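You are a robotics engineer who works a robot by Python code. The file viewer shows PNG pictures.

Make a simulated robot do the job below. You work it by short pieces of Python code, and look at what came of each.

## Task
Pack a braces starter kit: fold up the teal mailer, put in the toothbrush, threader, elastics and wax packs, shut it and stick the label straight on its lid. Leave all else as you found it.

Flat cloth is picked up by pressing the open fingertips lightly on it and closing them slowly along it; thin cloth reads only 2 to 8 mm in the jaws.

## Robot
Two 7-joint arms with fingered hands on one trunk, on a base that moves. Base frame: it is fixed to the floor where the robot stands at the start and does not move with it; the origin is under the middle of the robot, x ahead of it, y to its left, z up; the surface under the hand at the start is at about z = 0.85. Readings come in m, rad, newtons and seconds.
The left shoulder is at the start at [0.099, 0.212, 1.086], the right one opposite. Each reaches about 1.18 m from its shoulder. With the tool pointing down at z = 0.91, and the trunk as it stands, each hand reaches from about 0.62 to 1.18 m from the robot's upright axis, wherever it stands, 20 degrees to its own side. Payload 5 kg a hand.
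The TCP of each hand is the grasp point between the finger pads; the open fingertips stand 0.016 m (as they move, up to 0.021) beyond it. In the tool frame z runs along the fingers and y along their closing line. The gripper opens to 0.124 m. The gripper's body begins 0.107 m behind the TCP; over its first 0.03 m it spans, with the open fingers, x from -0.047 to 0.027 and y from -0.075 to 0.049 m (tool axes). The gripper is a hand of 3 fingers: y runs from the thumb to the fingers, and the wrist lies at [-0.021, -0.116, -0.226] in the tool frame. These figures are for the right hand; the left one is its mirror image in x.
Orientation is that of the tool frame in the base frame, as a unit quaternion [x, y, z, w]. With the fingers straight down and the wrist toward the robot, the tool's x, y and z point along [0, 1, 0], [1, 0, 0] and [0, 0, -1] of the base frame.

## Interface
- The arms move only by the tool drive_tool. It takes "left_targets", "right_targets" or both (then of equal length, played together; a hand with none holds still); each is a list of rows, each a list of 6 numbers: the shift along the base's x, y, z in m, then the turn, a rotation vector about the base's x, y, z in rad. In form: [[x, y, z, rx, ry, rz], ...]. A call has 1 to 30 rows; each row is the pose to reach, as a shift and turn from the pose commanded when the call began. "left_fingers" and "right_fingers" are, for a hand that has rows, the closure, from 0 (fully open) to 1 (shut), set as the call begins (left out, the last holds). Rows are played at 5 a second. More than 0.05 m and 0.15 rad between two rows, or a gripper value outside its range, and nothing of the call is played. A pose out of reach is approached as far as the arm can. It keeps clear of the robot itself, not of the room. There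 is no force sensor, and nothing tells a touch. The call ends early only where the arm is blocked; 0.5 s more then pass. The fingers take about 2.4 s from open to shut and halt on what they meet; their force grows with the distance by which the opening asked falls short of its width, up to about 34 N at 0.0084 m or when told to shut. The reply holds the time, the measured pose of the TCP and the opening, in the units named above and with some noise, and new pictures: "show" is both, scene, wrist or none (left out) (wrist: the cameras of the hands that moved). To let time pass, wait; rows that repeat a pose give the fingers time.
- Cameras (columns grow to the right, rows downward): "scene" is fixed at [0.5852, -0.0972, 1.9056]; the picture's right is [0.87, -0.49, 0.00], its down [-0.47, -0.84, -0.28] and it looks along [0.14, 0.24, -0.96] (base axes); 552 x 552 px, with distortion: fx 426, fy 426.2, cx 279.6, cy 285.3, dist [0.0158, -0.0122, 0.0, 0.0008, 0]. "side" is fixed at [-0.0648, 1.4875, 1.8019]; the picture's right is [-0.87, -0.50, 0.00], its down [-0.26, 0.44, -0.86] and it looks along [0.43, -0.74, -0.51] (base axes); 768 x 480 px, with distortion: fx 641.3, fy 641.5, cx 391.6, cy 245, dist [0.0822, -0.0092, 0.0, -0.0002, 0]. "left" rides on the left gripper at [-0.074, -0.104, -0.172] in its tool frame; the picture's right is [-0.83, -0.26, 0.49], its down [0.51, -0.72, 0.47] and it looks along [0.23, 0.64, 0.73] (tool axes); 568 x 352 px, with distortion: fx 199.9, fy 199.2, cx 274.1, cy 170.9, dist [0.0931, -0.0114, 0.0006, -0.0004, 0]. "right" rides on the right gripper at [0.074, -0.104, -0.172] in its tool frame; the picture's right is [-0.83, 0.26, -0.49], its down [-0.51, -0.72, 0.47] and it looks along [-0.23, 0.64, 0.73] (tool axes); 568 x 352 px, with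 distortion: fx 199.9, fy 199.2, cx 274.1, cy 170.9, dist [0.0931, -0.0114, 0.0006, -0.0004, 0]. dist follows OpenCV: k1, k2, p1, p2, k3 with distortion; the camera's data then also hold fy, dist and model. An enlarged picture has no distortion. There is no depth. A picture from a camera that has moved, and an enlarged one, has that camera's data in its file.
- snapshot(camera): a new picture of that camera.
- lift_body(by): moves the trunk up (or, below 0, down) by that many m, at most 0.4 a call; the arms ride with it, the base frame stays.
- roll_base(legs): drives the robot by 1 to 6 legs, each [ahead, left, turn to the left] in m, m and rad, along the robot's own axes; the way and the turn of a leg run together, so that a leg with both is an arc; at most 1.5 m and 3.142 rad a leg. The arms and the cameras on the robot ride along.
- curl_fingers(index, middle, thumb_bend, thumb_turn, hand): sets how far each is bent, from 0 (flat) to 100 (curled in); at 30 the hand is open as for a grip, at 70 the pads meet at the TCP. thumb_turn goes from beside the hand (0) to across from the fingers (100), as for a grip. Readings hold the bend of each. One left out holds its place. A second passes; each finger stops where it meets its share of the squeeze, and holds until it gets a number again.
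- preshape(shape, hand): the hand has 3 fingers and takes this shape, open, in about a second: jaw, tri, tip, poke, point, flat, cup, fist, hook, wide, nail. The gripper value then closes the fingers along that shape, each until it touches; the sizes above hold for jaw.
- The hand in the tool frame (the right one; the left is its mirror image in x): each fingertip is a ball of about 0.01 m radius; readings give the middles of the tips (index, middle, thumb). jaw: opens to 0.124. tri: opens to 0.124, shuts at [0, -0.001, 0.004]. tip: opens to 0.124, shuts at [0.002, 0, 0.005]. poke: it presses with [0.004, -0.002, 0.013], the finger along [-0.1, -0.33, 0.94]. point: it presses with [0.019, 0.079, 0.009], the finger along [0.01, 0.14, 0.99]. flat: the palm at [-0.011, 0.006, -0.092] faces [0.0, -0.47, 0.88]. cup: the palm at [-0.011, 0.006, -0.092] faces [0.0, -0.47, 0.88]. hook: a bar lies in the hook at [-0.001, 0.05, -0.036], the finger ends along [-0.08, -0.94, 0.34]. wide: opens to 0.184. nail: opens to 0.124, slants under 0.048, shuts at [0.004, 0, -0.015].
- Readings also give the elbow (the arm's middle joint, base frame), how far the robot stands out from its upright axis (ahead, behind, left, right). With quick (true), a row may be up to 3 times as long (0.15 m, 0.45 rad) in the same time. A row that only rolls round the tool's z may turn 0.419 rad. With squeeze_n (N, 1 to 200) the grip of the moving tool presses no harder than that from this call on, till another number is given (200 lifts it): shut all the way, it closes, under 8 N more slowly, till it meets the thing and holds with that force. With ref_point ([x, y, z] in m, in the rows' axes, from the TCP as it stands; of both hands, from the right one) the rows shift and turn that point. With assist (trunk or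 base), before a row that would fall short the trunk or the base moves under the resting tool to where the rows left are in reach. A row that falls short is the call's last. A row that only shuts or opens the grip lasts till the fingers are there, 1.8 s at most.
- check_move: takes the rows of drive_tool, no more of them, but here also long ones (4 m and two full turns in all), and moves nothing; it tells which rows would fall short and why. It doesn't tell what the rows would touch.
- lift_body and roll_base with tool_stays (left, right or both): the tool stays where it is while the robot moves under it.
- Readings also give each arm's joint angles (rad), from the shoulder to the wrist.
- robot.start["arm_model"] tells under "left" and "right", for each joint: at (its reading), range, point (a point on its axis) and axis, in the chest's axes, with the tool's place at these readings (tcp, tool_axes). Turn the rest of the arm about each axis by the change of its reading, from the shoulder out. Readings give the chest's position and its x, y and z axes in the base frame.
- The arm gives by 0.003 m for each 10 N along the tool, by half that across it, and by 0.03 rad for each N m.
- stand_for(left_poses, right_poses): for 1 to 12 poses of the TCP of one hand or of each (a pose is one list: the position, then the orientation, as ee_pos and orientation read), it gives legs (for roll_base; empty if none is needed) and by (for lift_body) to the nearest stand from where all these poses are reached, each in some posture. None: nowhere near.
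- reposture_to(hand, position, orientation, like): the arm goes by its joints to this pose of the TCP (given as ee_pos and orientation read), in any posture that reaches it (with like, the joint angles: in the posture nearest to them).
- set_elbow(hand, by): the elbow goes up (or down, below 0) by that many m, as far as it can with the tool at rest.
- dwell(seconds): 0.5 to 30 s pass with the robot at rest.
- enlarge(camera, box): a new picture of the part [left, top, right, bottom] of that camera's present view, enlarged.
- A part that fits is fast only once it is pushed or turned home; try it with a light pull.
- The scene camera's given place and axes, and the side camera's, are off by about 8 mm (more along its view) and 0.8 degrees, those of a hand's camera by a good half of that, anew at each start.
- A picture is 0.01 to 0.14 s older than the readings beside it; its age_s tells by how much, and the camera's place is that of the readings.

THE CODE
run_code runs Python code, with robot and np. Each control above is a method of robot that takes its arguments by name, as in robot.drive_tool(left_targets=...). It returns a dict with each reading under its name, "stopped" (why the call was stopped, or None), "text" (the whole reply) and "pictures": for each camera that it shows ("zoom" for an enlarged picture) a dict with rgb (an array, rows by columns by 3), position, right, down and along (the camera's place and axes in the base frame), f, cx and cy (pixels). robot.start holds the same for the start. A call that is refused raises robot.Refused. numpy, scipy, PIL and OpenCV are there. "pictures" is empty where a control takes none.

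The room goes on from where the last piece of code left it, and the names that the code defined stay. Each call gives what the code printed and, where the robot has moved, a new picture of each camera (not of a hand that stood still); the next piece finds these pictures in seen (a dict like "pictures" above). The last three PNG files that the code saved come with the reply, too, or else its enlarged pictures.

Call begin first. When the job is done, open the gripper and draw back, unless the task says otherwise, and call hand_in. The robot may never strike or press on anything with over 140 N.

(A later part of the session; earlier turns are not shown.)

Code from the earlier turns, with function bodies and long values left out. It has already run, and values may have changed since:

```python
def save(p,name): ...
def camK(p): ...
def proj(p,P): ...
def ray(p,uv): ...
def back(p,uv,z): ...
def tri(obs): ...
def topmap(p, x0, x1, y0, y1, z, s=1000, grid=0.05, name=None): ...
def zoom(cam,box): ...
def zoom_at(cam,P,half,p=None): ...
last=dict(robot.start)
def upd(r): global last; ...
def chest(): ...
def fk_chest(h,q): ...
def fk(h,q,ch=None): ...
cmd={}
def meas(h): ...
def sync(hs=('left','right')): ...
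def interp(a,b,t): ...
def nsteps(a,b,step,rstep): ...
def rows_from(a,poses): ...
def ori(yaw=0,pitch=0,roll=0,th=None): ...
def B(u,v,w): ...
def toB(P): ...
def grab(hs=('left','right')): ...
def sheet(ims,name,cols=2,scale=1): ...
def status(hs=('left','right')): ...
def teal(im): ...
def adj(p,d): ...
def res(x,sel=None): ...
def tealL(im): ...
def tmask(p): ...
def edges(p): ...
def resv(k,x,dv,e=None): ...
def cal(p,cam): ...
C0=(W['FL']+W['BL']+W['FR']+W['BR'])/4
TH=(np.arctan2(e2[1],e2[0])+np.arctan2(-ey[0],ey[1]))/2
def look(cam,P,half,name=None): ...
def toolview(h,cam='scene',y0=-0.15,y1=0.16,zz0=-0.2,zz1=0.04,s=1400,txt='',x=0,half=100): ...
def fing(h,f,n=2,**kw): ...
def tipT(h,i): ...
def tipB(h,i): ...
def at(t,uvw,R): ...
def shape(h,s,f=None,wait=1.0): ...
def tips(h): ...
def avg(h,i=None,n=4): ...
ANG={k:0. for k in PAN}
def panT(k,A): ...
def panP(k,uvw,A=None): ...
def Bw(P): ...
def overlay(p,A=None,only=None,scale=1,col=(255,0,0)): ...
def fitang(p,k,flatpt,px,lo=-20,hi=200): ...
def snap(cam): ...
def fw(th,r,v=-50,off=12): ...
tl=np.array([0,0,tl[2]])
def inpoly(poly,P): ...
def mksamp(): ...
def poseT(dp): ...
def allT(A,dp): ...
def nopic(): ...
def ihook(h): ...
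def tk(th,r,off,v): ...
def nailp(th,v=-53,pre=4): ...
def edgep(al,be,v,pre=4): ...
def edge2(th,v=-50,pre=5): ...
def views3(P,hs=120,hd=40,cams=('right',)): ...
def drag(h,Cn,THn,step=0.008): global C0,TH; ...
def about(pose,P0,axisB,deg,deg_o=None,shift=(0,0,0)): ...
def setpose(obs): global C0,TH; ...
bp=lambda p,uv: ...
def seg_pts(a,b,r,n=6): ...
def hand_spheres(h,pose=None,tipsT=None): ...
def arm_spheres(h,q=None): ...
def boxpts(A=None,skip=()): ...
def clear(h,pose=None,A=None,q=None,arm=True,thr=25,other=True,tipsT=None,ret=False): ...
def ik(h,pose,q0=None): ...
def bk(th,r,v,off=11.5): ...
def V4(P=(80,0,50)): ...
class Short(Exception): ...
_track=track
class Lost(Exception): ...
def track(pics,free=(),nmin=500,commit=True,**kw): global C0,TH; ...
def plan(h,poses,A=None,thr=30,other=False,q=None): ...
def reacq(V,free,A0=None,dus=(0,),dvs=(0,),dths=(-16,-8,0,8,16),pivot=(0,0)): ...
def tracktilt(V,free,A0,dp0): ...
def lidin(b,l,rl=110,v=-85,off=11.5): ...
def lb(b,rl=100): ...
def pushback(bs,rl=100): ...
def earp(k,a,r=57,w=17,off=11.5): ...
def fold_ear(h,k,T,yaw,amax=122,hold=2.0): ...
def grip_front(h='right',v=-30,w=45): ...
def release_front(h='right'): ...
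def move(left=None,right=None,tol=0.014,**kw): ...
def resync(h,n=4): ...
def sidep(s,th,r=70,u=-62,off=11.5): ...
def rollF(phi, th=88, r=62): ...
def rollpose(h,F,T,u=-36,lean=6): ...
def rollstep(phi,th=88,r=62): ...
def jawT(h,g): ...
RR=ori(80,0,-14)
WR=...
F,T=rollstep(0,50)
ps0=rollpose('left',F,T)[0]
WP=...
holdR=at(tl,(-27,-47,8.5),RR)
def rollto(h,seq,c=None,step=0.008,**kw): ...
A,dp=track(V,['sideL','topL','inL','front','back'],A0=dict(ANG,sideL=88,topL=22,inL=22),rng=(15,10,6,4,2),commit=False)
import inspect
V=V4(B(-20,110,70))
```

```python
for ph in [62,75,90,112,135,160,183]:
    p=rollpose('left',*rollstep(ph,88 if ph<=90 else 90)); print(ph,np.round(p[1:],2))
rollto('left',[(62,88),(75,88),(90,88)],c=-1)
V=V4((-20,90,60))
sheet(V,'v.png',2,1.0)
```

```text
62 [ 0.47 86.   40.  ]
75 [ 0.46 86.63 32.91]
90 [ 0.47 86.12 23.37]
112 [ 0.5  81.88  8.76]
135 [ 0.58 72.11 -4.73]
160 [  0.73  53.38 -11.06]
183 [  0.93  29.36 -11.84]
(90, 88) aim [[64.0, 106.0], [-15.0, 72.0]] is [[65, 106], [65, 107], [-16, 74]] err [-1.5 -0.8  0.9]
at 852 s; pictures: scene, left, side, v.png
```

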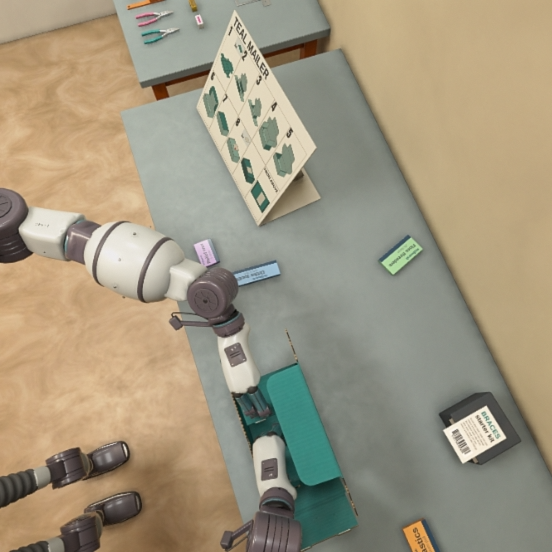

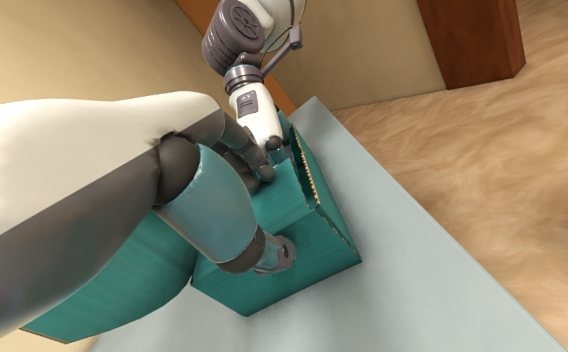

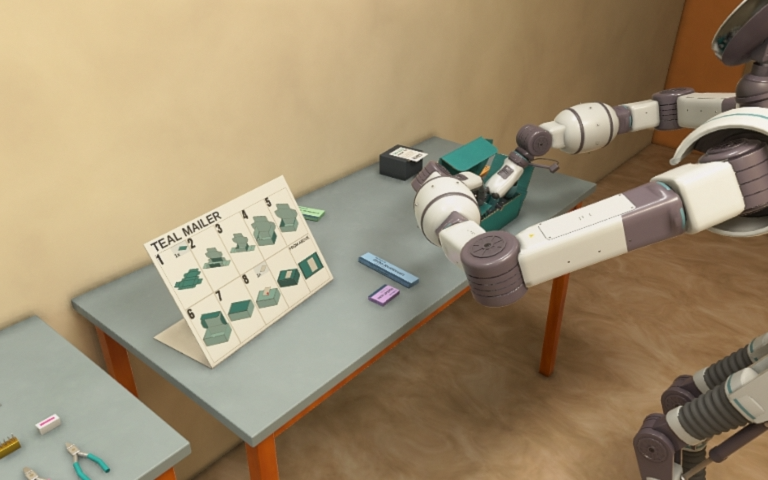

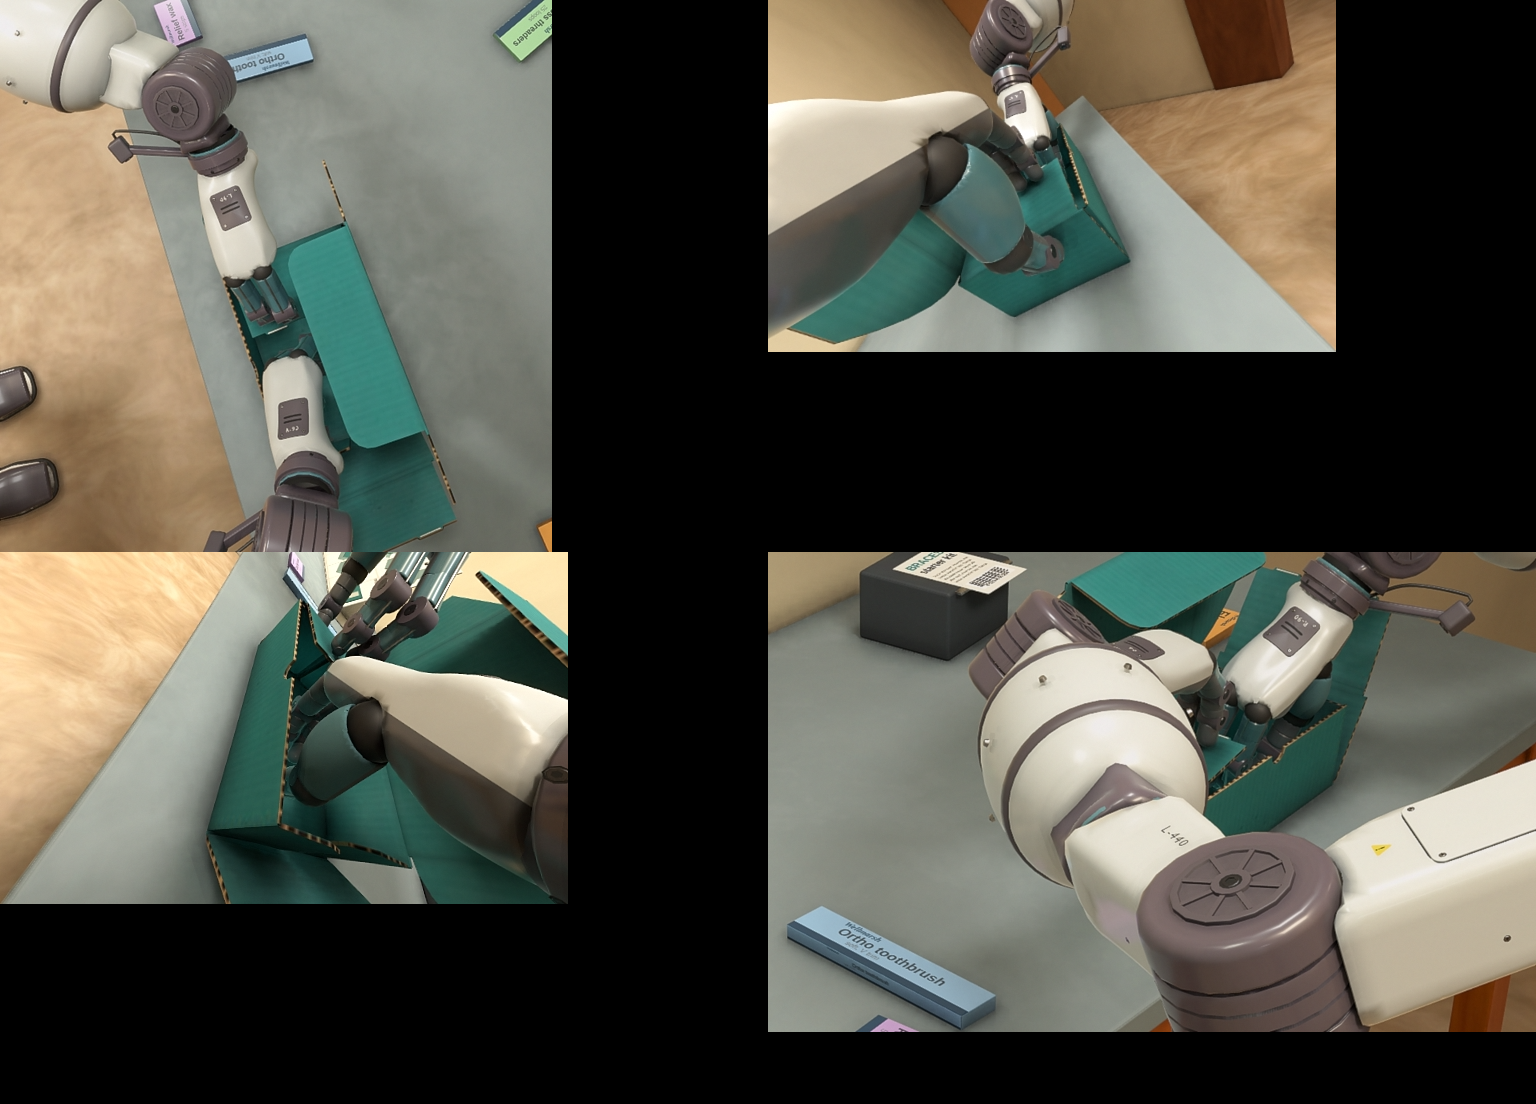

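```python
A=dict(ANG); A.update(sideL=89,topL=60,inL=60)
plan('left',[rollpose('left',*rollstep(ph,90))[0] for ph in (112,135,160,183)],A,thr=12,other=True)
rollto('left',[(101,89),(112,89)])
rollto('left',[(124,90),(135,90)])
V=V4((-20,90,60))
sheet(V,'v.png',2,1.0)
```

```text
0 [ 1.57  0.83 -1.32  1.69  1.84 -0.92 -0.94] 0.0 left clear: thumb-efL:1 thumb-sideL:1 thumb-topL:2 index-inL:9 thumb-inL:9 middle-inL:11
1 [ 1.66  0.77 -1.42  1.7   1.64 -1.03 -0.76] 0.0 left clear: index-inL:-7 middle-inL:-7 thumb-sideL:1 thumb-topL:1 thumb-efL:2 thumb-inL:8
2 [ 1.69  0.75 -1.47  1.69  1.56 -1.08 -0.71] 0.0 left clear: index-inL:-2 middle-inL:-2 thumb-topL:2 thumb-sideL:3 thumb-efL:7 thumb-inL:7
3 [ 1.68  0.76 -1.48  1.68  1.55 -1.08 -0.73] 0.0 left clear: middle-inL:-5 index-inL:-3 index-base:4 index-table:6 middle-base:6 middle-table:7 thumb-sideL:11 thumb-topL:11
(112, 89) aim [[67.0, 80.0], [-14.0, 66.0]] is [[69, 81], [68, 84], [-12, 70]] err [-0.  -2.   1.7]
(135, 90) aim [[59.0, 54.0], [-12.0, 60.0]] is [[55, 55], [55, 57], [-4, 61]] err [-1.3 -2.1  0.9]
at 855 s; pictures: scene, left, side, v.png
```

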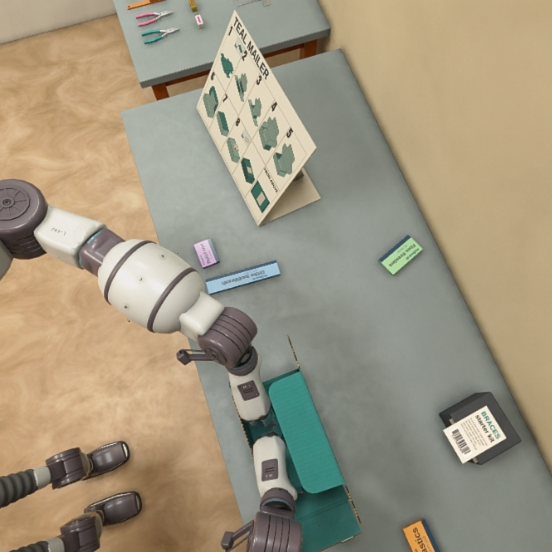

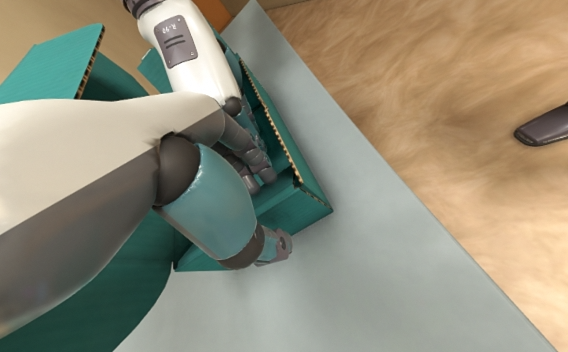

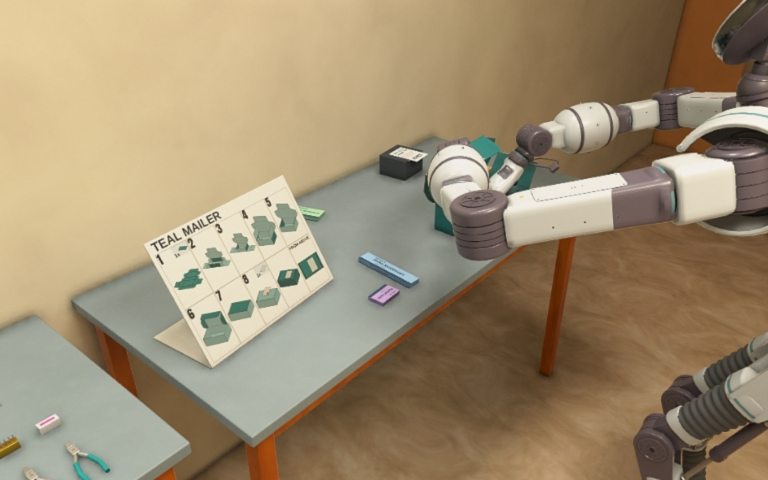

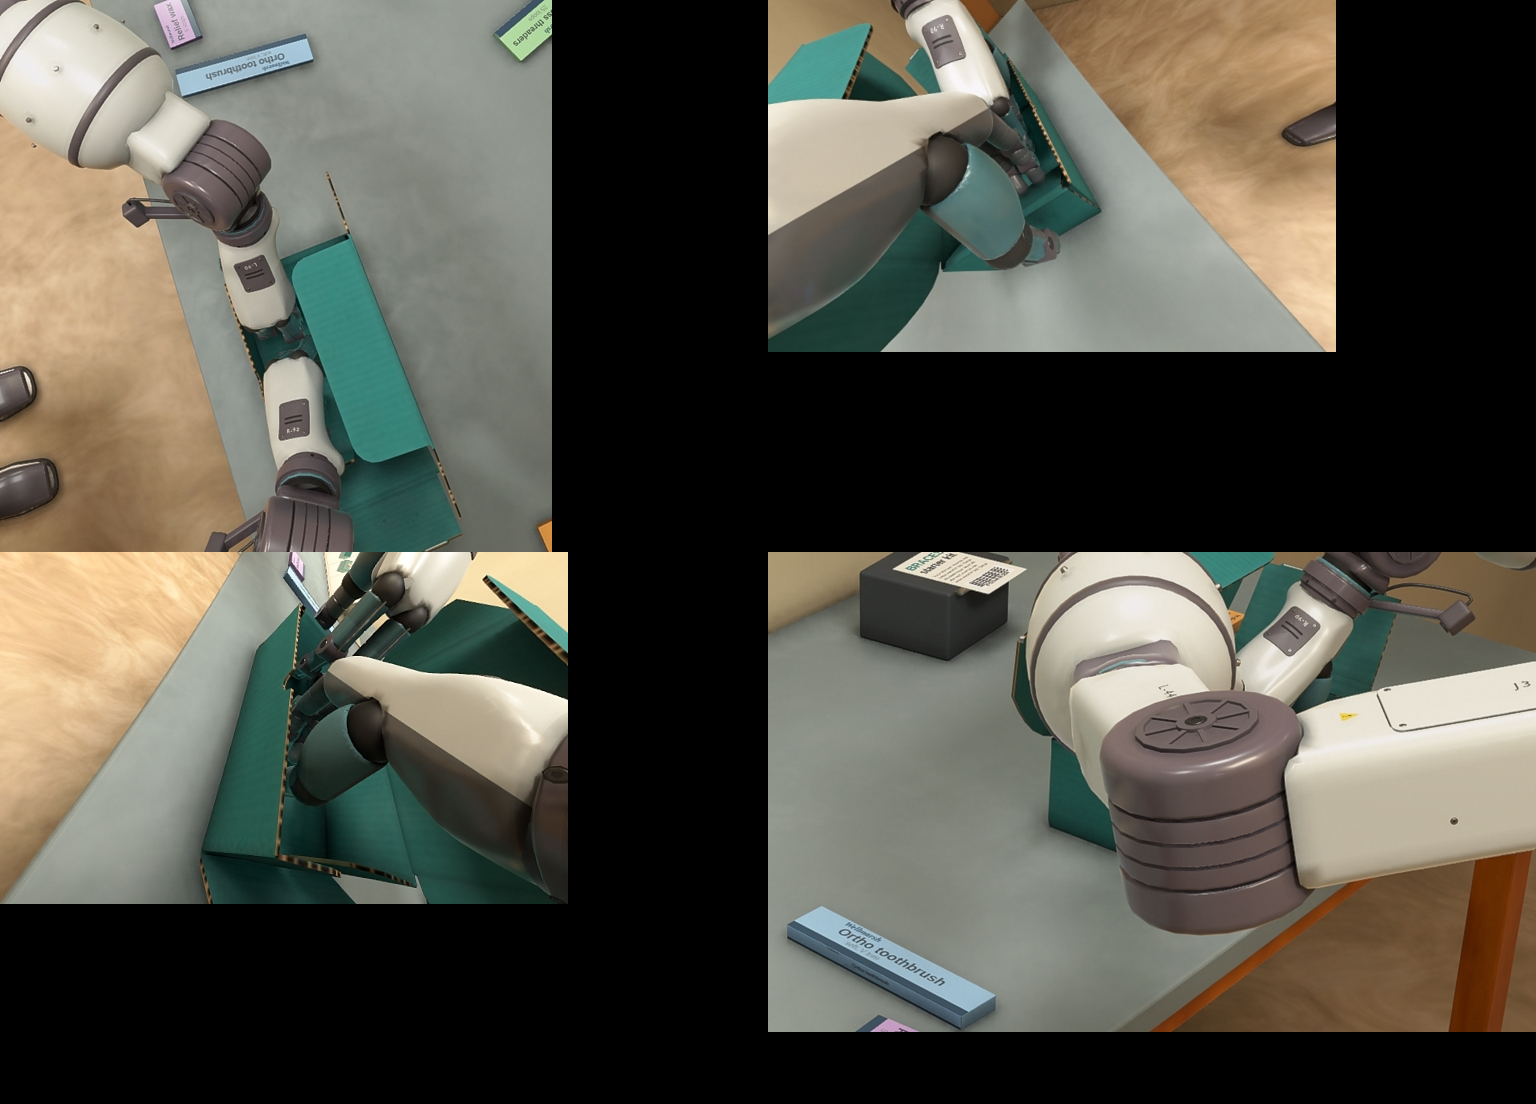

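```python
upd(robot.dwell(seconds=0.5))
print([np.round(tipB('left',i),1) for i in range(3)], last.get('left_opening'))
print([np.round(tipB('right',i),1) for i in range(3)])
V=V4((-20,60,60))
A0=dict(ANG); A0.update(sideL=90,topL=68,inL=68)
A,dp=track(V,['front','back','lid','tuck','sideR'],A0=A0,commit=False,rng=14) 
print(dp)
sheet([overlay(v,A) for v in V],'v.png',2,1.0)
```

```text
[array([-43.1,  55.2,  54.5]), array([-19.9,  55.6,  57.7]), array([-36.3, 129.8,  62.4])] None
[array([-28.9, -24. ,  13.2]), array([ -7.3, -31.3,  21.6]), array([-29.9, -65.9,  18.3])]
Traceback (most recent call last):
  File "code88", line 7, in <module>
    A,dp=track(V,['front','back','lid','tuck','sideR'],A0=A0,commit=False,rng=14)
         ~~~~~^^^^^^^^^^^^^^^^^^^^^^^^^^^^^^^^^^^^^^^^^^^^^^^^^^^^^^^^^^^^^^^^^^^
  File "code52", line 7, in track
    with contextlib.redirect_stdout(buf): A,dp=_track(pics,free,commit=False,**kw)
                                               ~~~~~~^^^^^^^^^^^^^^^^^^^^^^^^^^^^^
  File "code24", line 32, in track
    for R_ in [r for r in rng for _ in range(2)]:
                          ^^^
TypeError: 'int' object is not iterable
at 856 s; pictures: scene, side, 1225_zoom.png, 1229_zoom.png
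```

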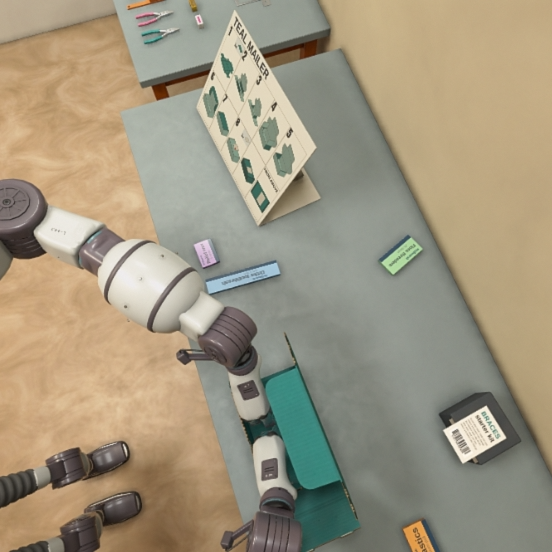

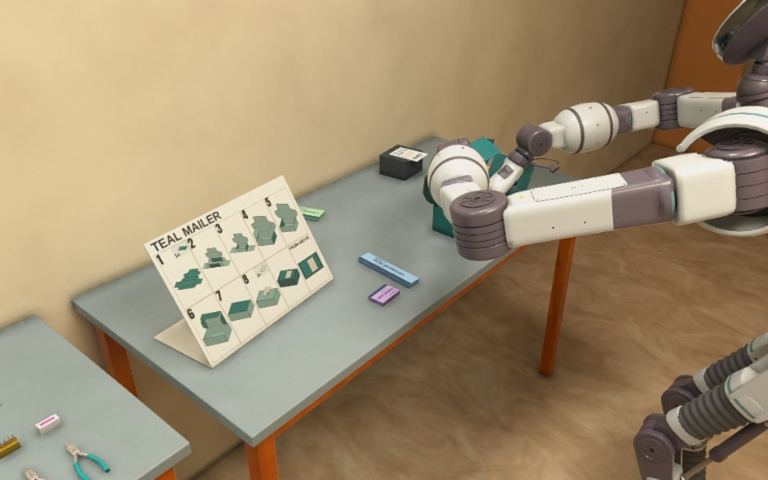

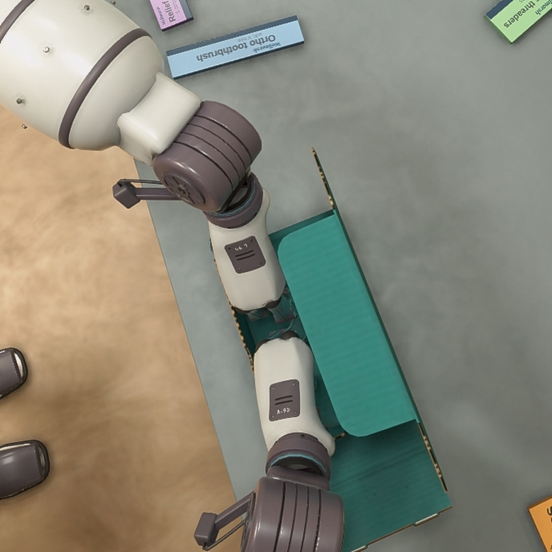

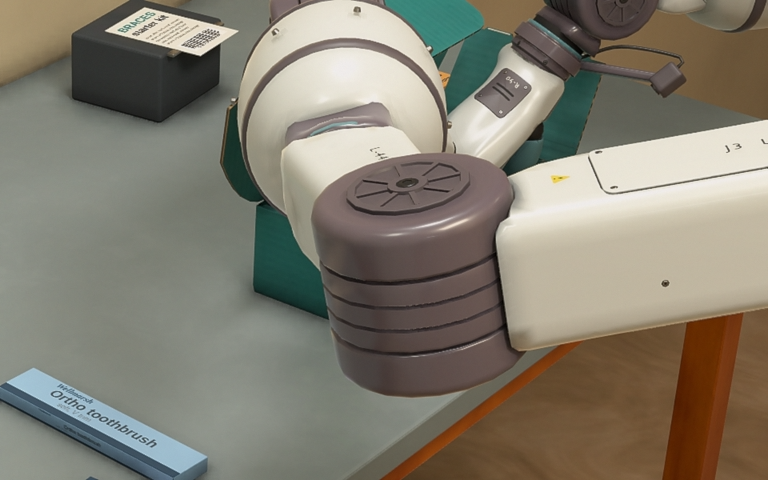

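```python
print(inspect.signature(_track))
A0=dict(ANG); A0.update(sideL=90,topL=68,inL=68)
A,dp=track(V,['front','back','lid','tuck','sideR'],A0=A0,commit=False) 
print(dp)
sheet([overlay(v,A) for v in V],'v.png',2,1.0)
```

```text
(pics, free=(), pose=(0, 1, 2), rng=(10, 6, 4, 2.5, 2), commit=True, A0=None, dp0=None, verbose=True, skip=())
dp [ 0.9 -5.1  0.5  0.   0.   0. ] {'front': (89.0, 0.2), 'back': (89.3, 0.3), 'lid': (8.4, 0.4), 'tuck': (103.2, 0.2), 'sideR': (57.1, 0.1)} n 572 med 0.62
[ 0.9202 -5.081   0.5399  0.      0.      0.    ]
at 856 s; pictures: v.png
```

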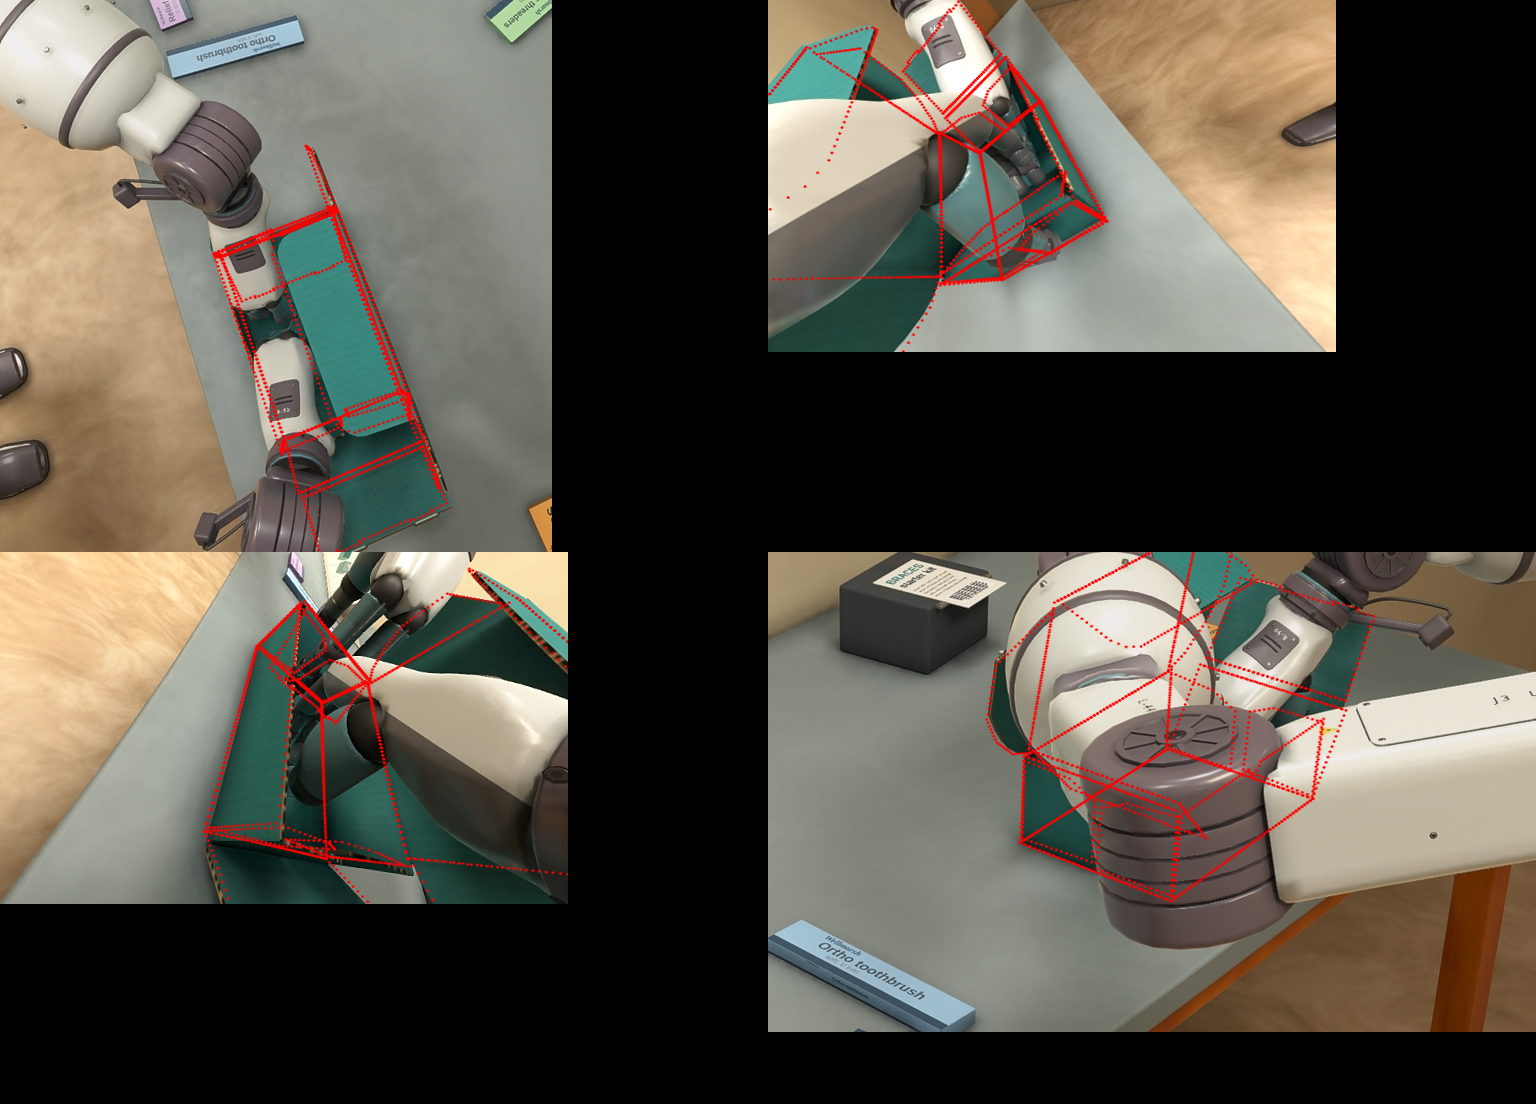

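```python
C0=B(dp[0],dp[1],0); TH+=np.radians(dp[2]); ANG.update(A)
rollto('left',[(142,90),(150,90)])
upd(robot.dwell(seconds=0.5))
rollto('left',[(160,90),(166,90)])
upd(robot.dwell(seconds=0.5))
print([np.round(tipB('left',i),1) for i in range(3)])
V=V4((-20,60,60))
sheet(V,'v.png',2,1.0)
```

```text
(150, 90) aim [[49.0, 41.0], [-12.0, 50.0]] is [[47, 42], [47, 44], [-15, 54]] err [1.6 1.9 1.3]
(166, 90) aim [[34.0, 30.0], [-12.0, 40.0]] is [[34, 37], [36, 39], [-6, 49]] err [-0.2 -2.9  6.6]
[array([-44.1,  83.7,  37. ]), array([-20. ,  82.2,  39.8]), array([-36. , 124.2,  48.3])]
at 859 s; pictures: scene, left, side, v.png
```

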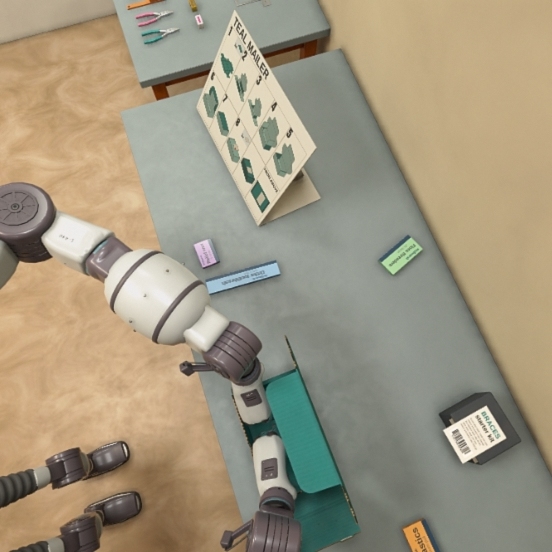

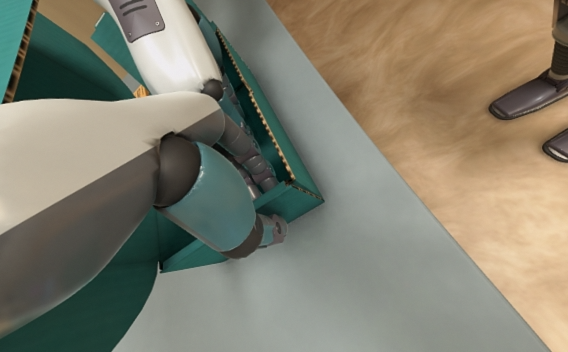

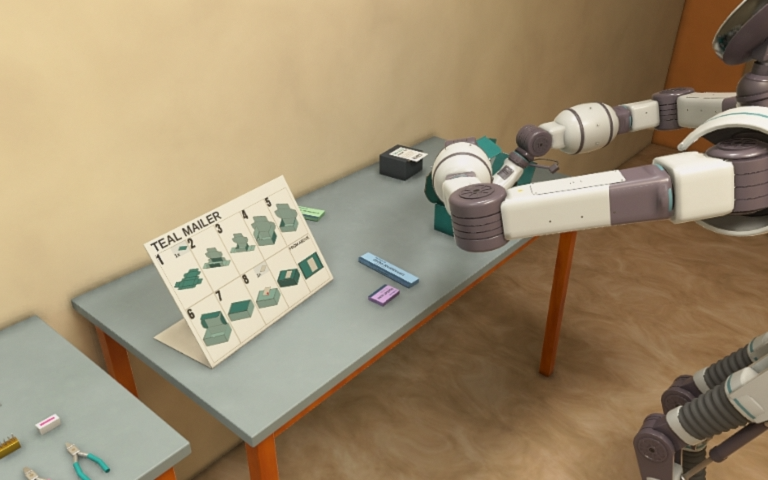

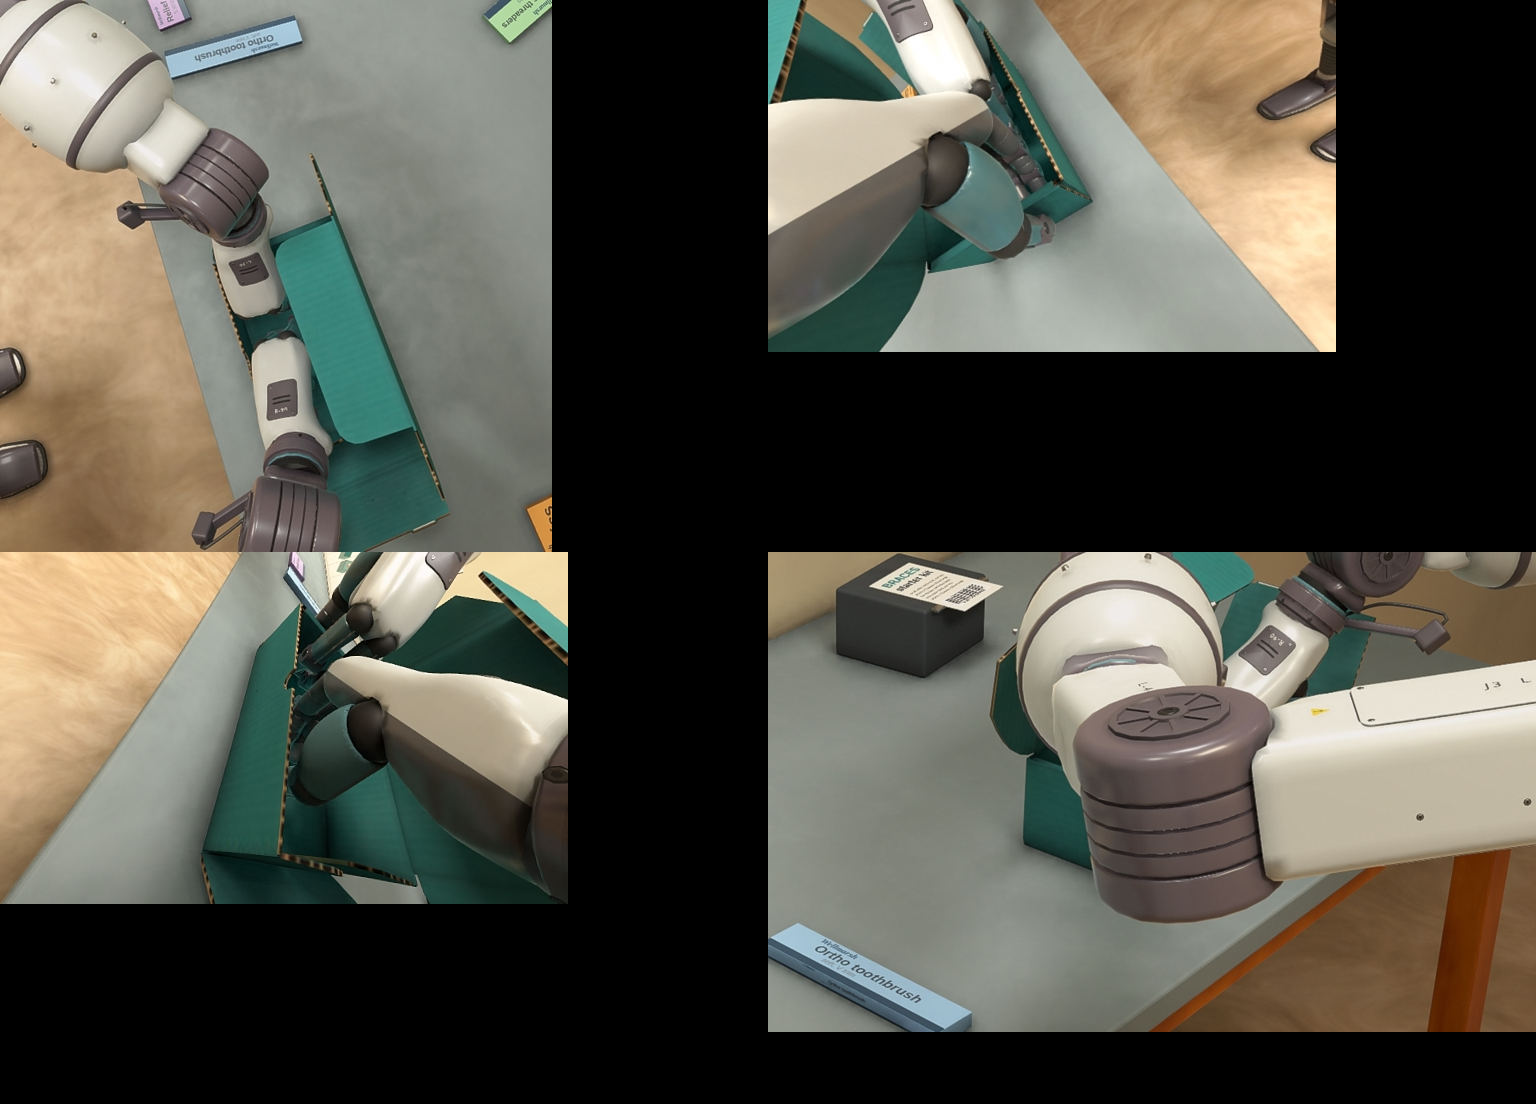

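```python
ps=rollpose('left',(37,47),(-8,47))
print(ps[1:])
move(left=ps[0],step=0.005,rstep=0.05,hold=2,quiet=True)
print([np.round(tipB('left',i),1) for i in range(3)], np.round(toB(meas('left')[0])-toB(cmd['left'][0]),1))
V=V4((-20,60,60))
A0=dict(ANG); A0.update(sideL=90,topL=80,inL=80)
A,dp=track(V,['front','back','lid','tuck','sideR','sideL'],A0=A0,commit=False,dp0=np.array([0,-5,0,0,0,0.])) 
sheet([overlay(v,A) for v in V],'v.png',2,1.0)
```

```text
(np.float64(0.8032786885245902), np.float64(45.0), np.float64(0.0))
[array([-43.4,  79.2,  47.6]), array([-19.3,  78.1,  49.8]), array([-34.3, 126.7,  49.9])] [ 1.6 -1.9  1.5]
dp [-1.6 -7.3 -0.5  0.   0.   0. ] {'front': (87.9, 0.1), 'back': (88.3, 0.2), 'lid': (9.0, 0.4), 'tuck': (104.3, 0.2), 'sideR': (57.8, 0.1), 'sideL': (88.4, 0.3)} n 608 med 0.46
at 861 s; pictures: scene, left, side, v.png
```

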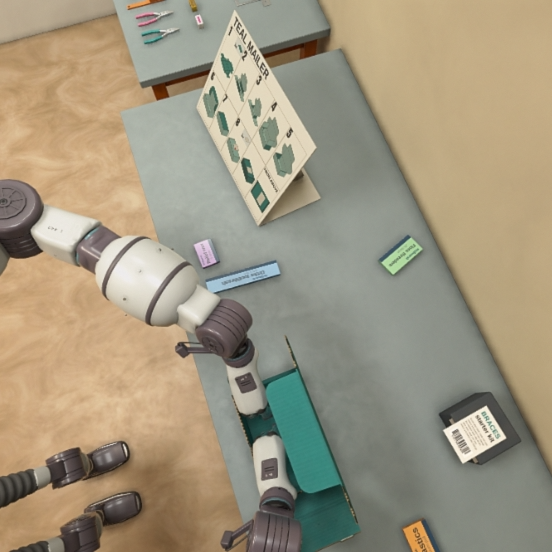

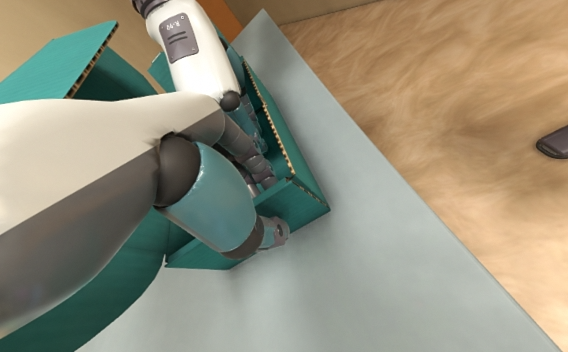

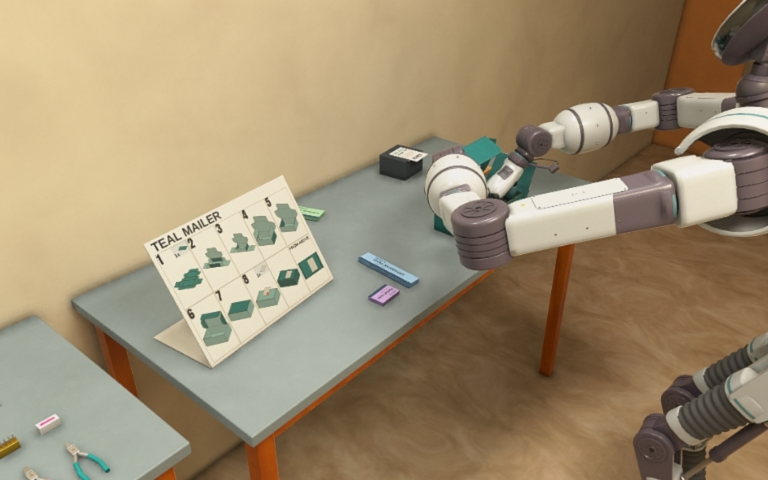

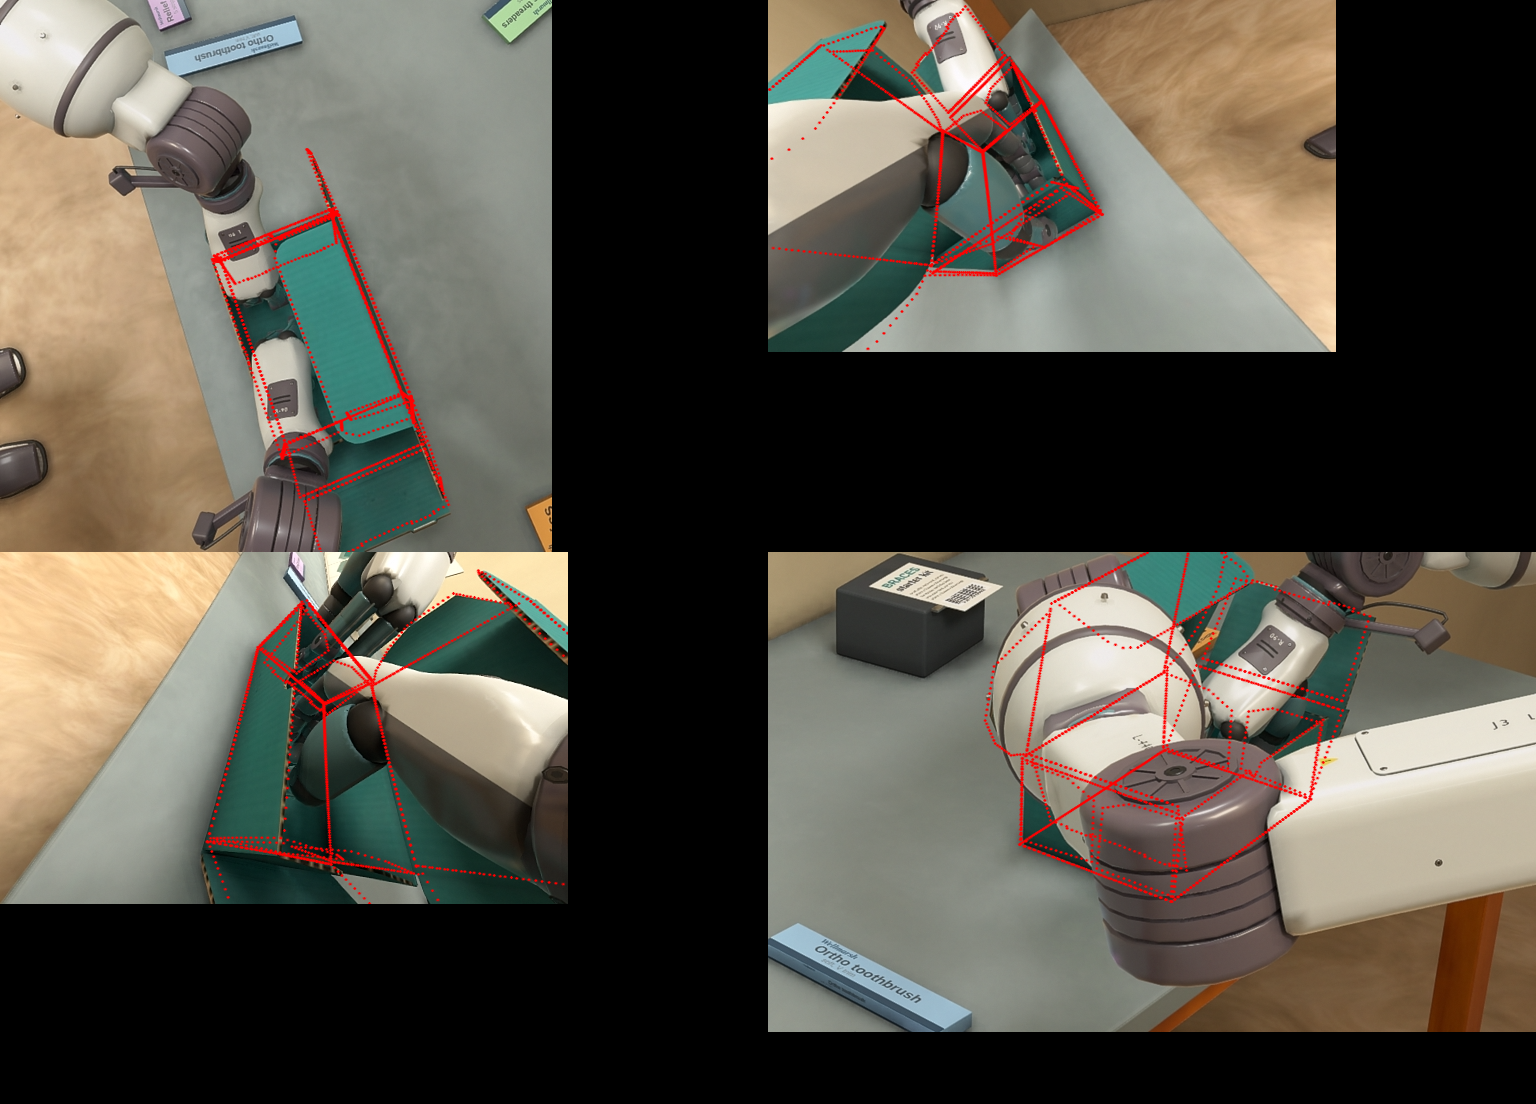

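```python
C0=B(dp[0],dp[1],0); TH+=np.radians(dp[2]); ANG.update(A)
ps=rollpose('left',(22,46),(-12,46))
move(left=ps[0],lf=0.88,step=0.002,rstep=0.05,hold=3,quiet=True,squeeze_n=20)
print([np.round(tipB('left',i),1) for i in range(3)], np.round(toB(meas('left')[0])-toB(cmd['left'][0]),1))
fing('left',1.0,6,squeeze_n=20)
upd(robot.dwell(seconds=1))
print([np.round(tipB('left',i),1) for i in range(3)], np.round(toB(meas('left')[0])-toB(cmd['left'][0]),1))
print(last['text'] if 'text' in last else last.keys())
V=V4((-20,60,60))
sheet(V,'v.png',2,1.0)
```

```text
[array([-42.8,  95.6,  44.5]), array([-20.6,  94.4,  46.9]), array([-36.5, 130.9,  46.7])] [-0.2 -0.5 -1.4]
[array([-42.8,  95.6,  44.6]), array([-20.6,  94.4,  47.1]), array([-36.5, 130.9,  46.8])] [-0.2 -0.5 -1.3]
clock: 865.2
left_ee_pos: [0.5612, -0.034, 0.9002]
left_orientation: [0.996, -0.077, 0.053, 0.006]
left_finger_gap: 0.0206
left_shape: jaw
left_bend: [66.0, 66.0, 64.0, 100.0]
left_fingertips: [[-0.0066, 0.0172, 0.004], [0.0157, 0.0184, 0.0039], [0.0, -0.0181, 0.0023]]
left_joint angles: [1.637, 0.812, -1.429, 1.689, 1.723, -0.946, -0.852]
left_elbow: [0.3301, 0.4462, 1.1673]
right_ee_pos: [0.5487, -0.1823, 0.8718]
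right_orientation: [0.168, 0.978, -0.016, 0.123]
right_finger_gap: 0.0187
right_shape: jaw
right_bend: [64.0, 64.0, 64.0, 100.0]
right_fingertips: [[0.0093, 0.0196, 0.0047], [-0.0161, 0.0186, 0.0043], [0.0004, -0.0204, 0.0028]]
right_joint angles: [1.611, 0.744, -1.484, 1.756, 1.356, -0.773, -0.513]
right_elbow: [0.1569, -0.5846, 1.1524]
trunk travel left (down, up): [-0.473, 0.091]
robot x, y, heading: [-0.1549, -0.0078, -0.183]
stands out: [0.771, 0.26, 0.62, 0.591]
chest position: [-0.1158, -0.0148, 1.2898]
chest axes: [[0.9046, -0.1653, -0.3928], [0.1798, 0.9837, 0.0], [0.3864, -0.0706, 0.9196]]
at 865 s; pictures: scene, left, side, v.png
```

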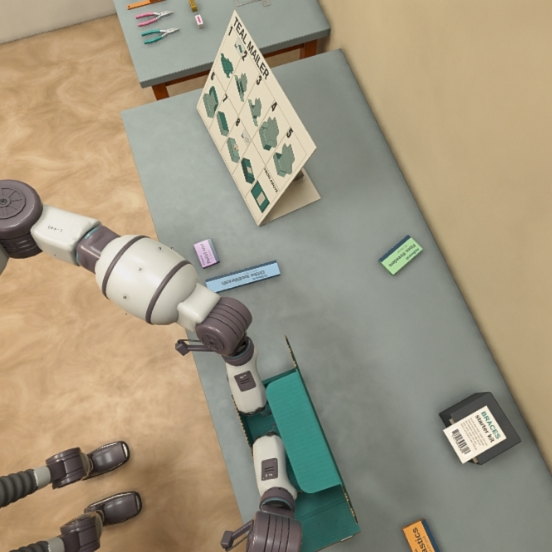

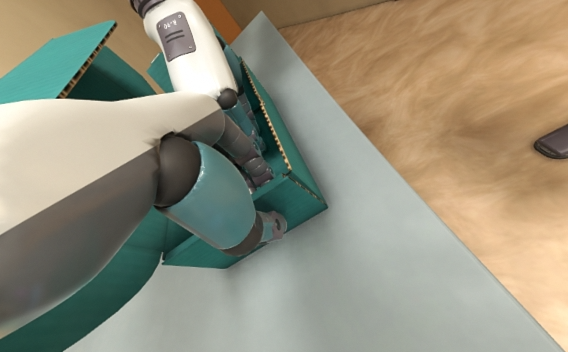

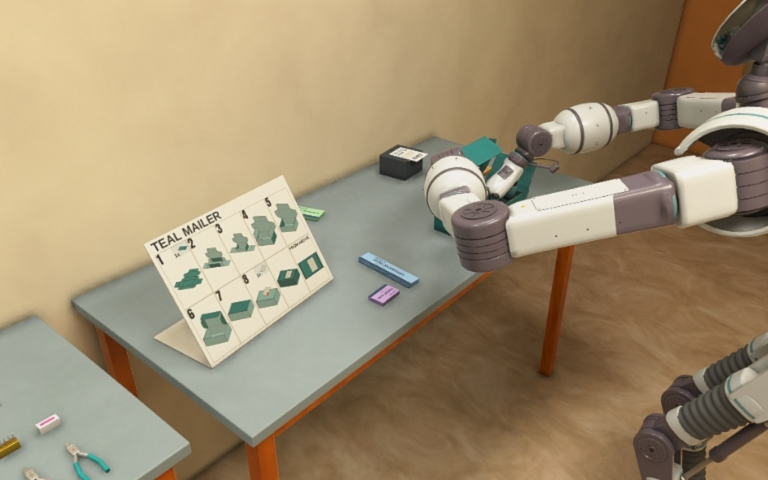

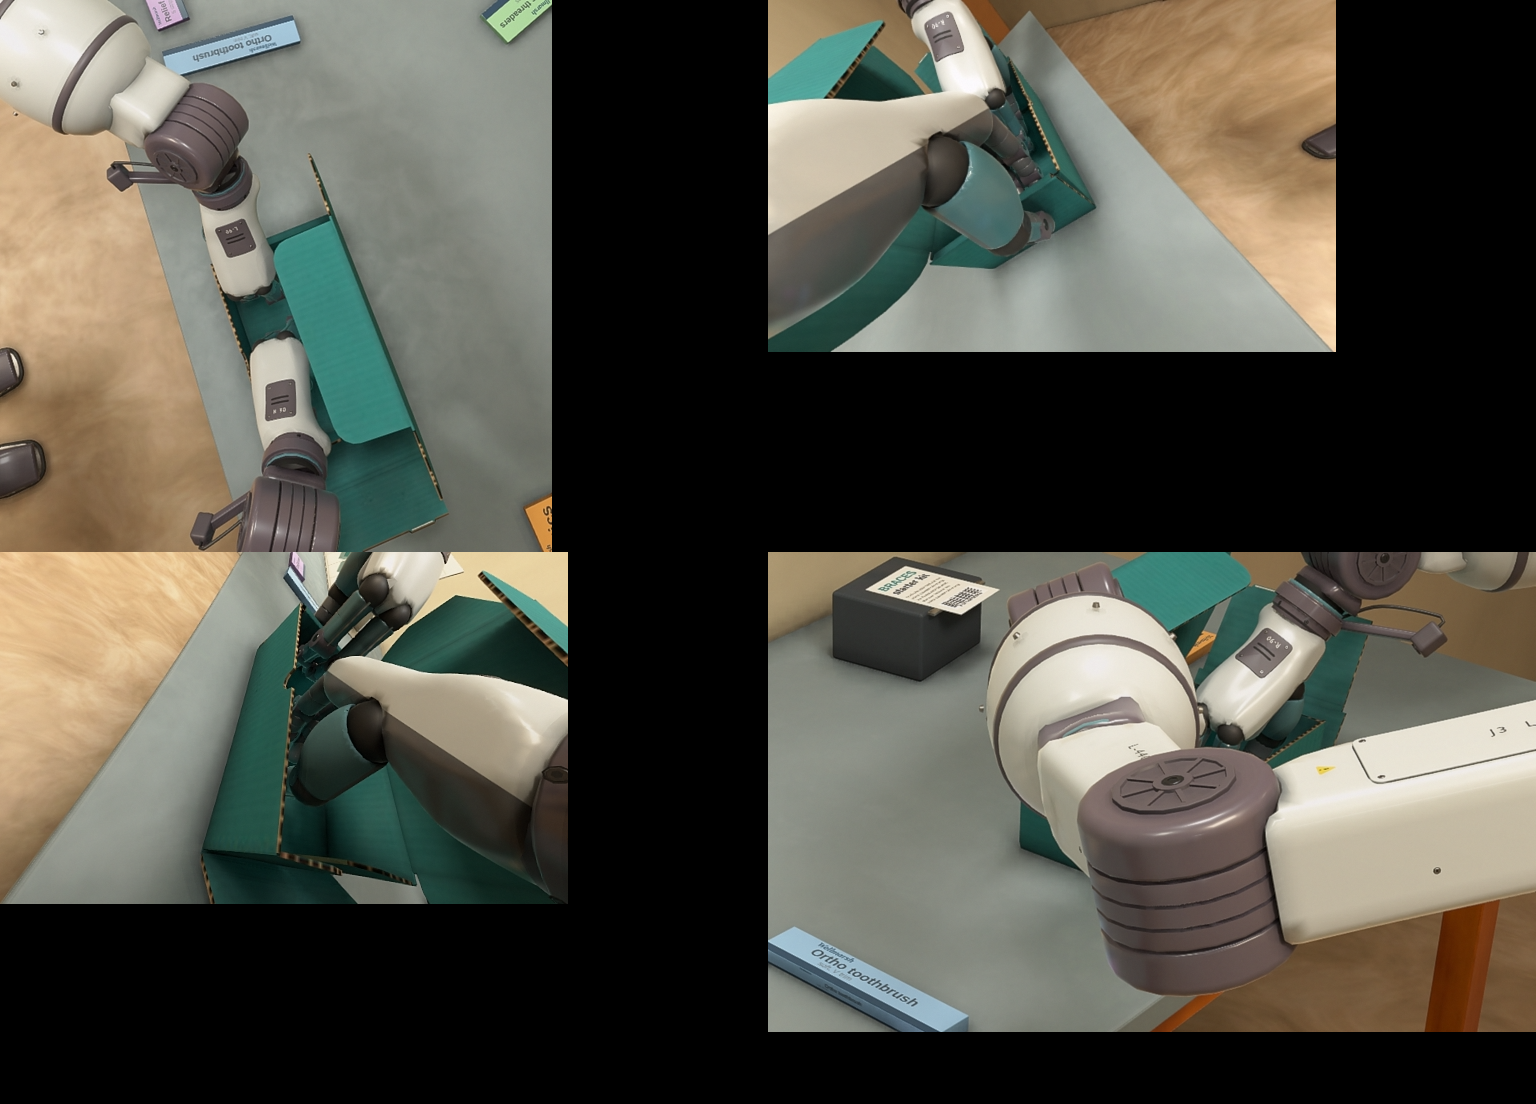

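```python
fing('left',1.0,6,squeeze_n=200)
upd(robot.dwell(seconds=1))
print([np.round(tipB('left',i),1) for i in range(3)], np.round(toB(meas('left')[0])-toB(cmd['left'][0]),1), last['left_finger_gap'])
a=look('left',B(-60,112,60),50); b=look('right',B(-40,108,50),50); c=look('scene',B(-10,112,60),45)
sheet([a,b,c],'v.png',2,1.0)
```

```text
[array([-43.9, 104.6,  47.5]), array([-19.6, 103. ,  50.2]), array([-36.4, 127.2,  49.2])] [0.2 1.7 0.7] 0.0119
at 868 s; pictures: scene, left, side, v.png
```

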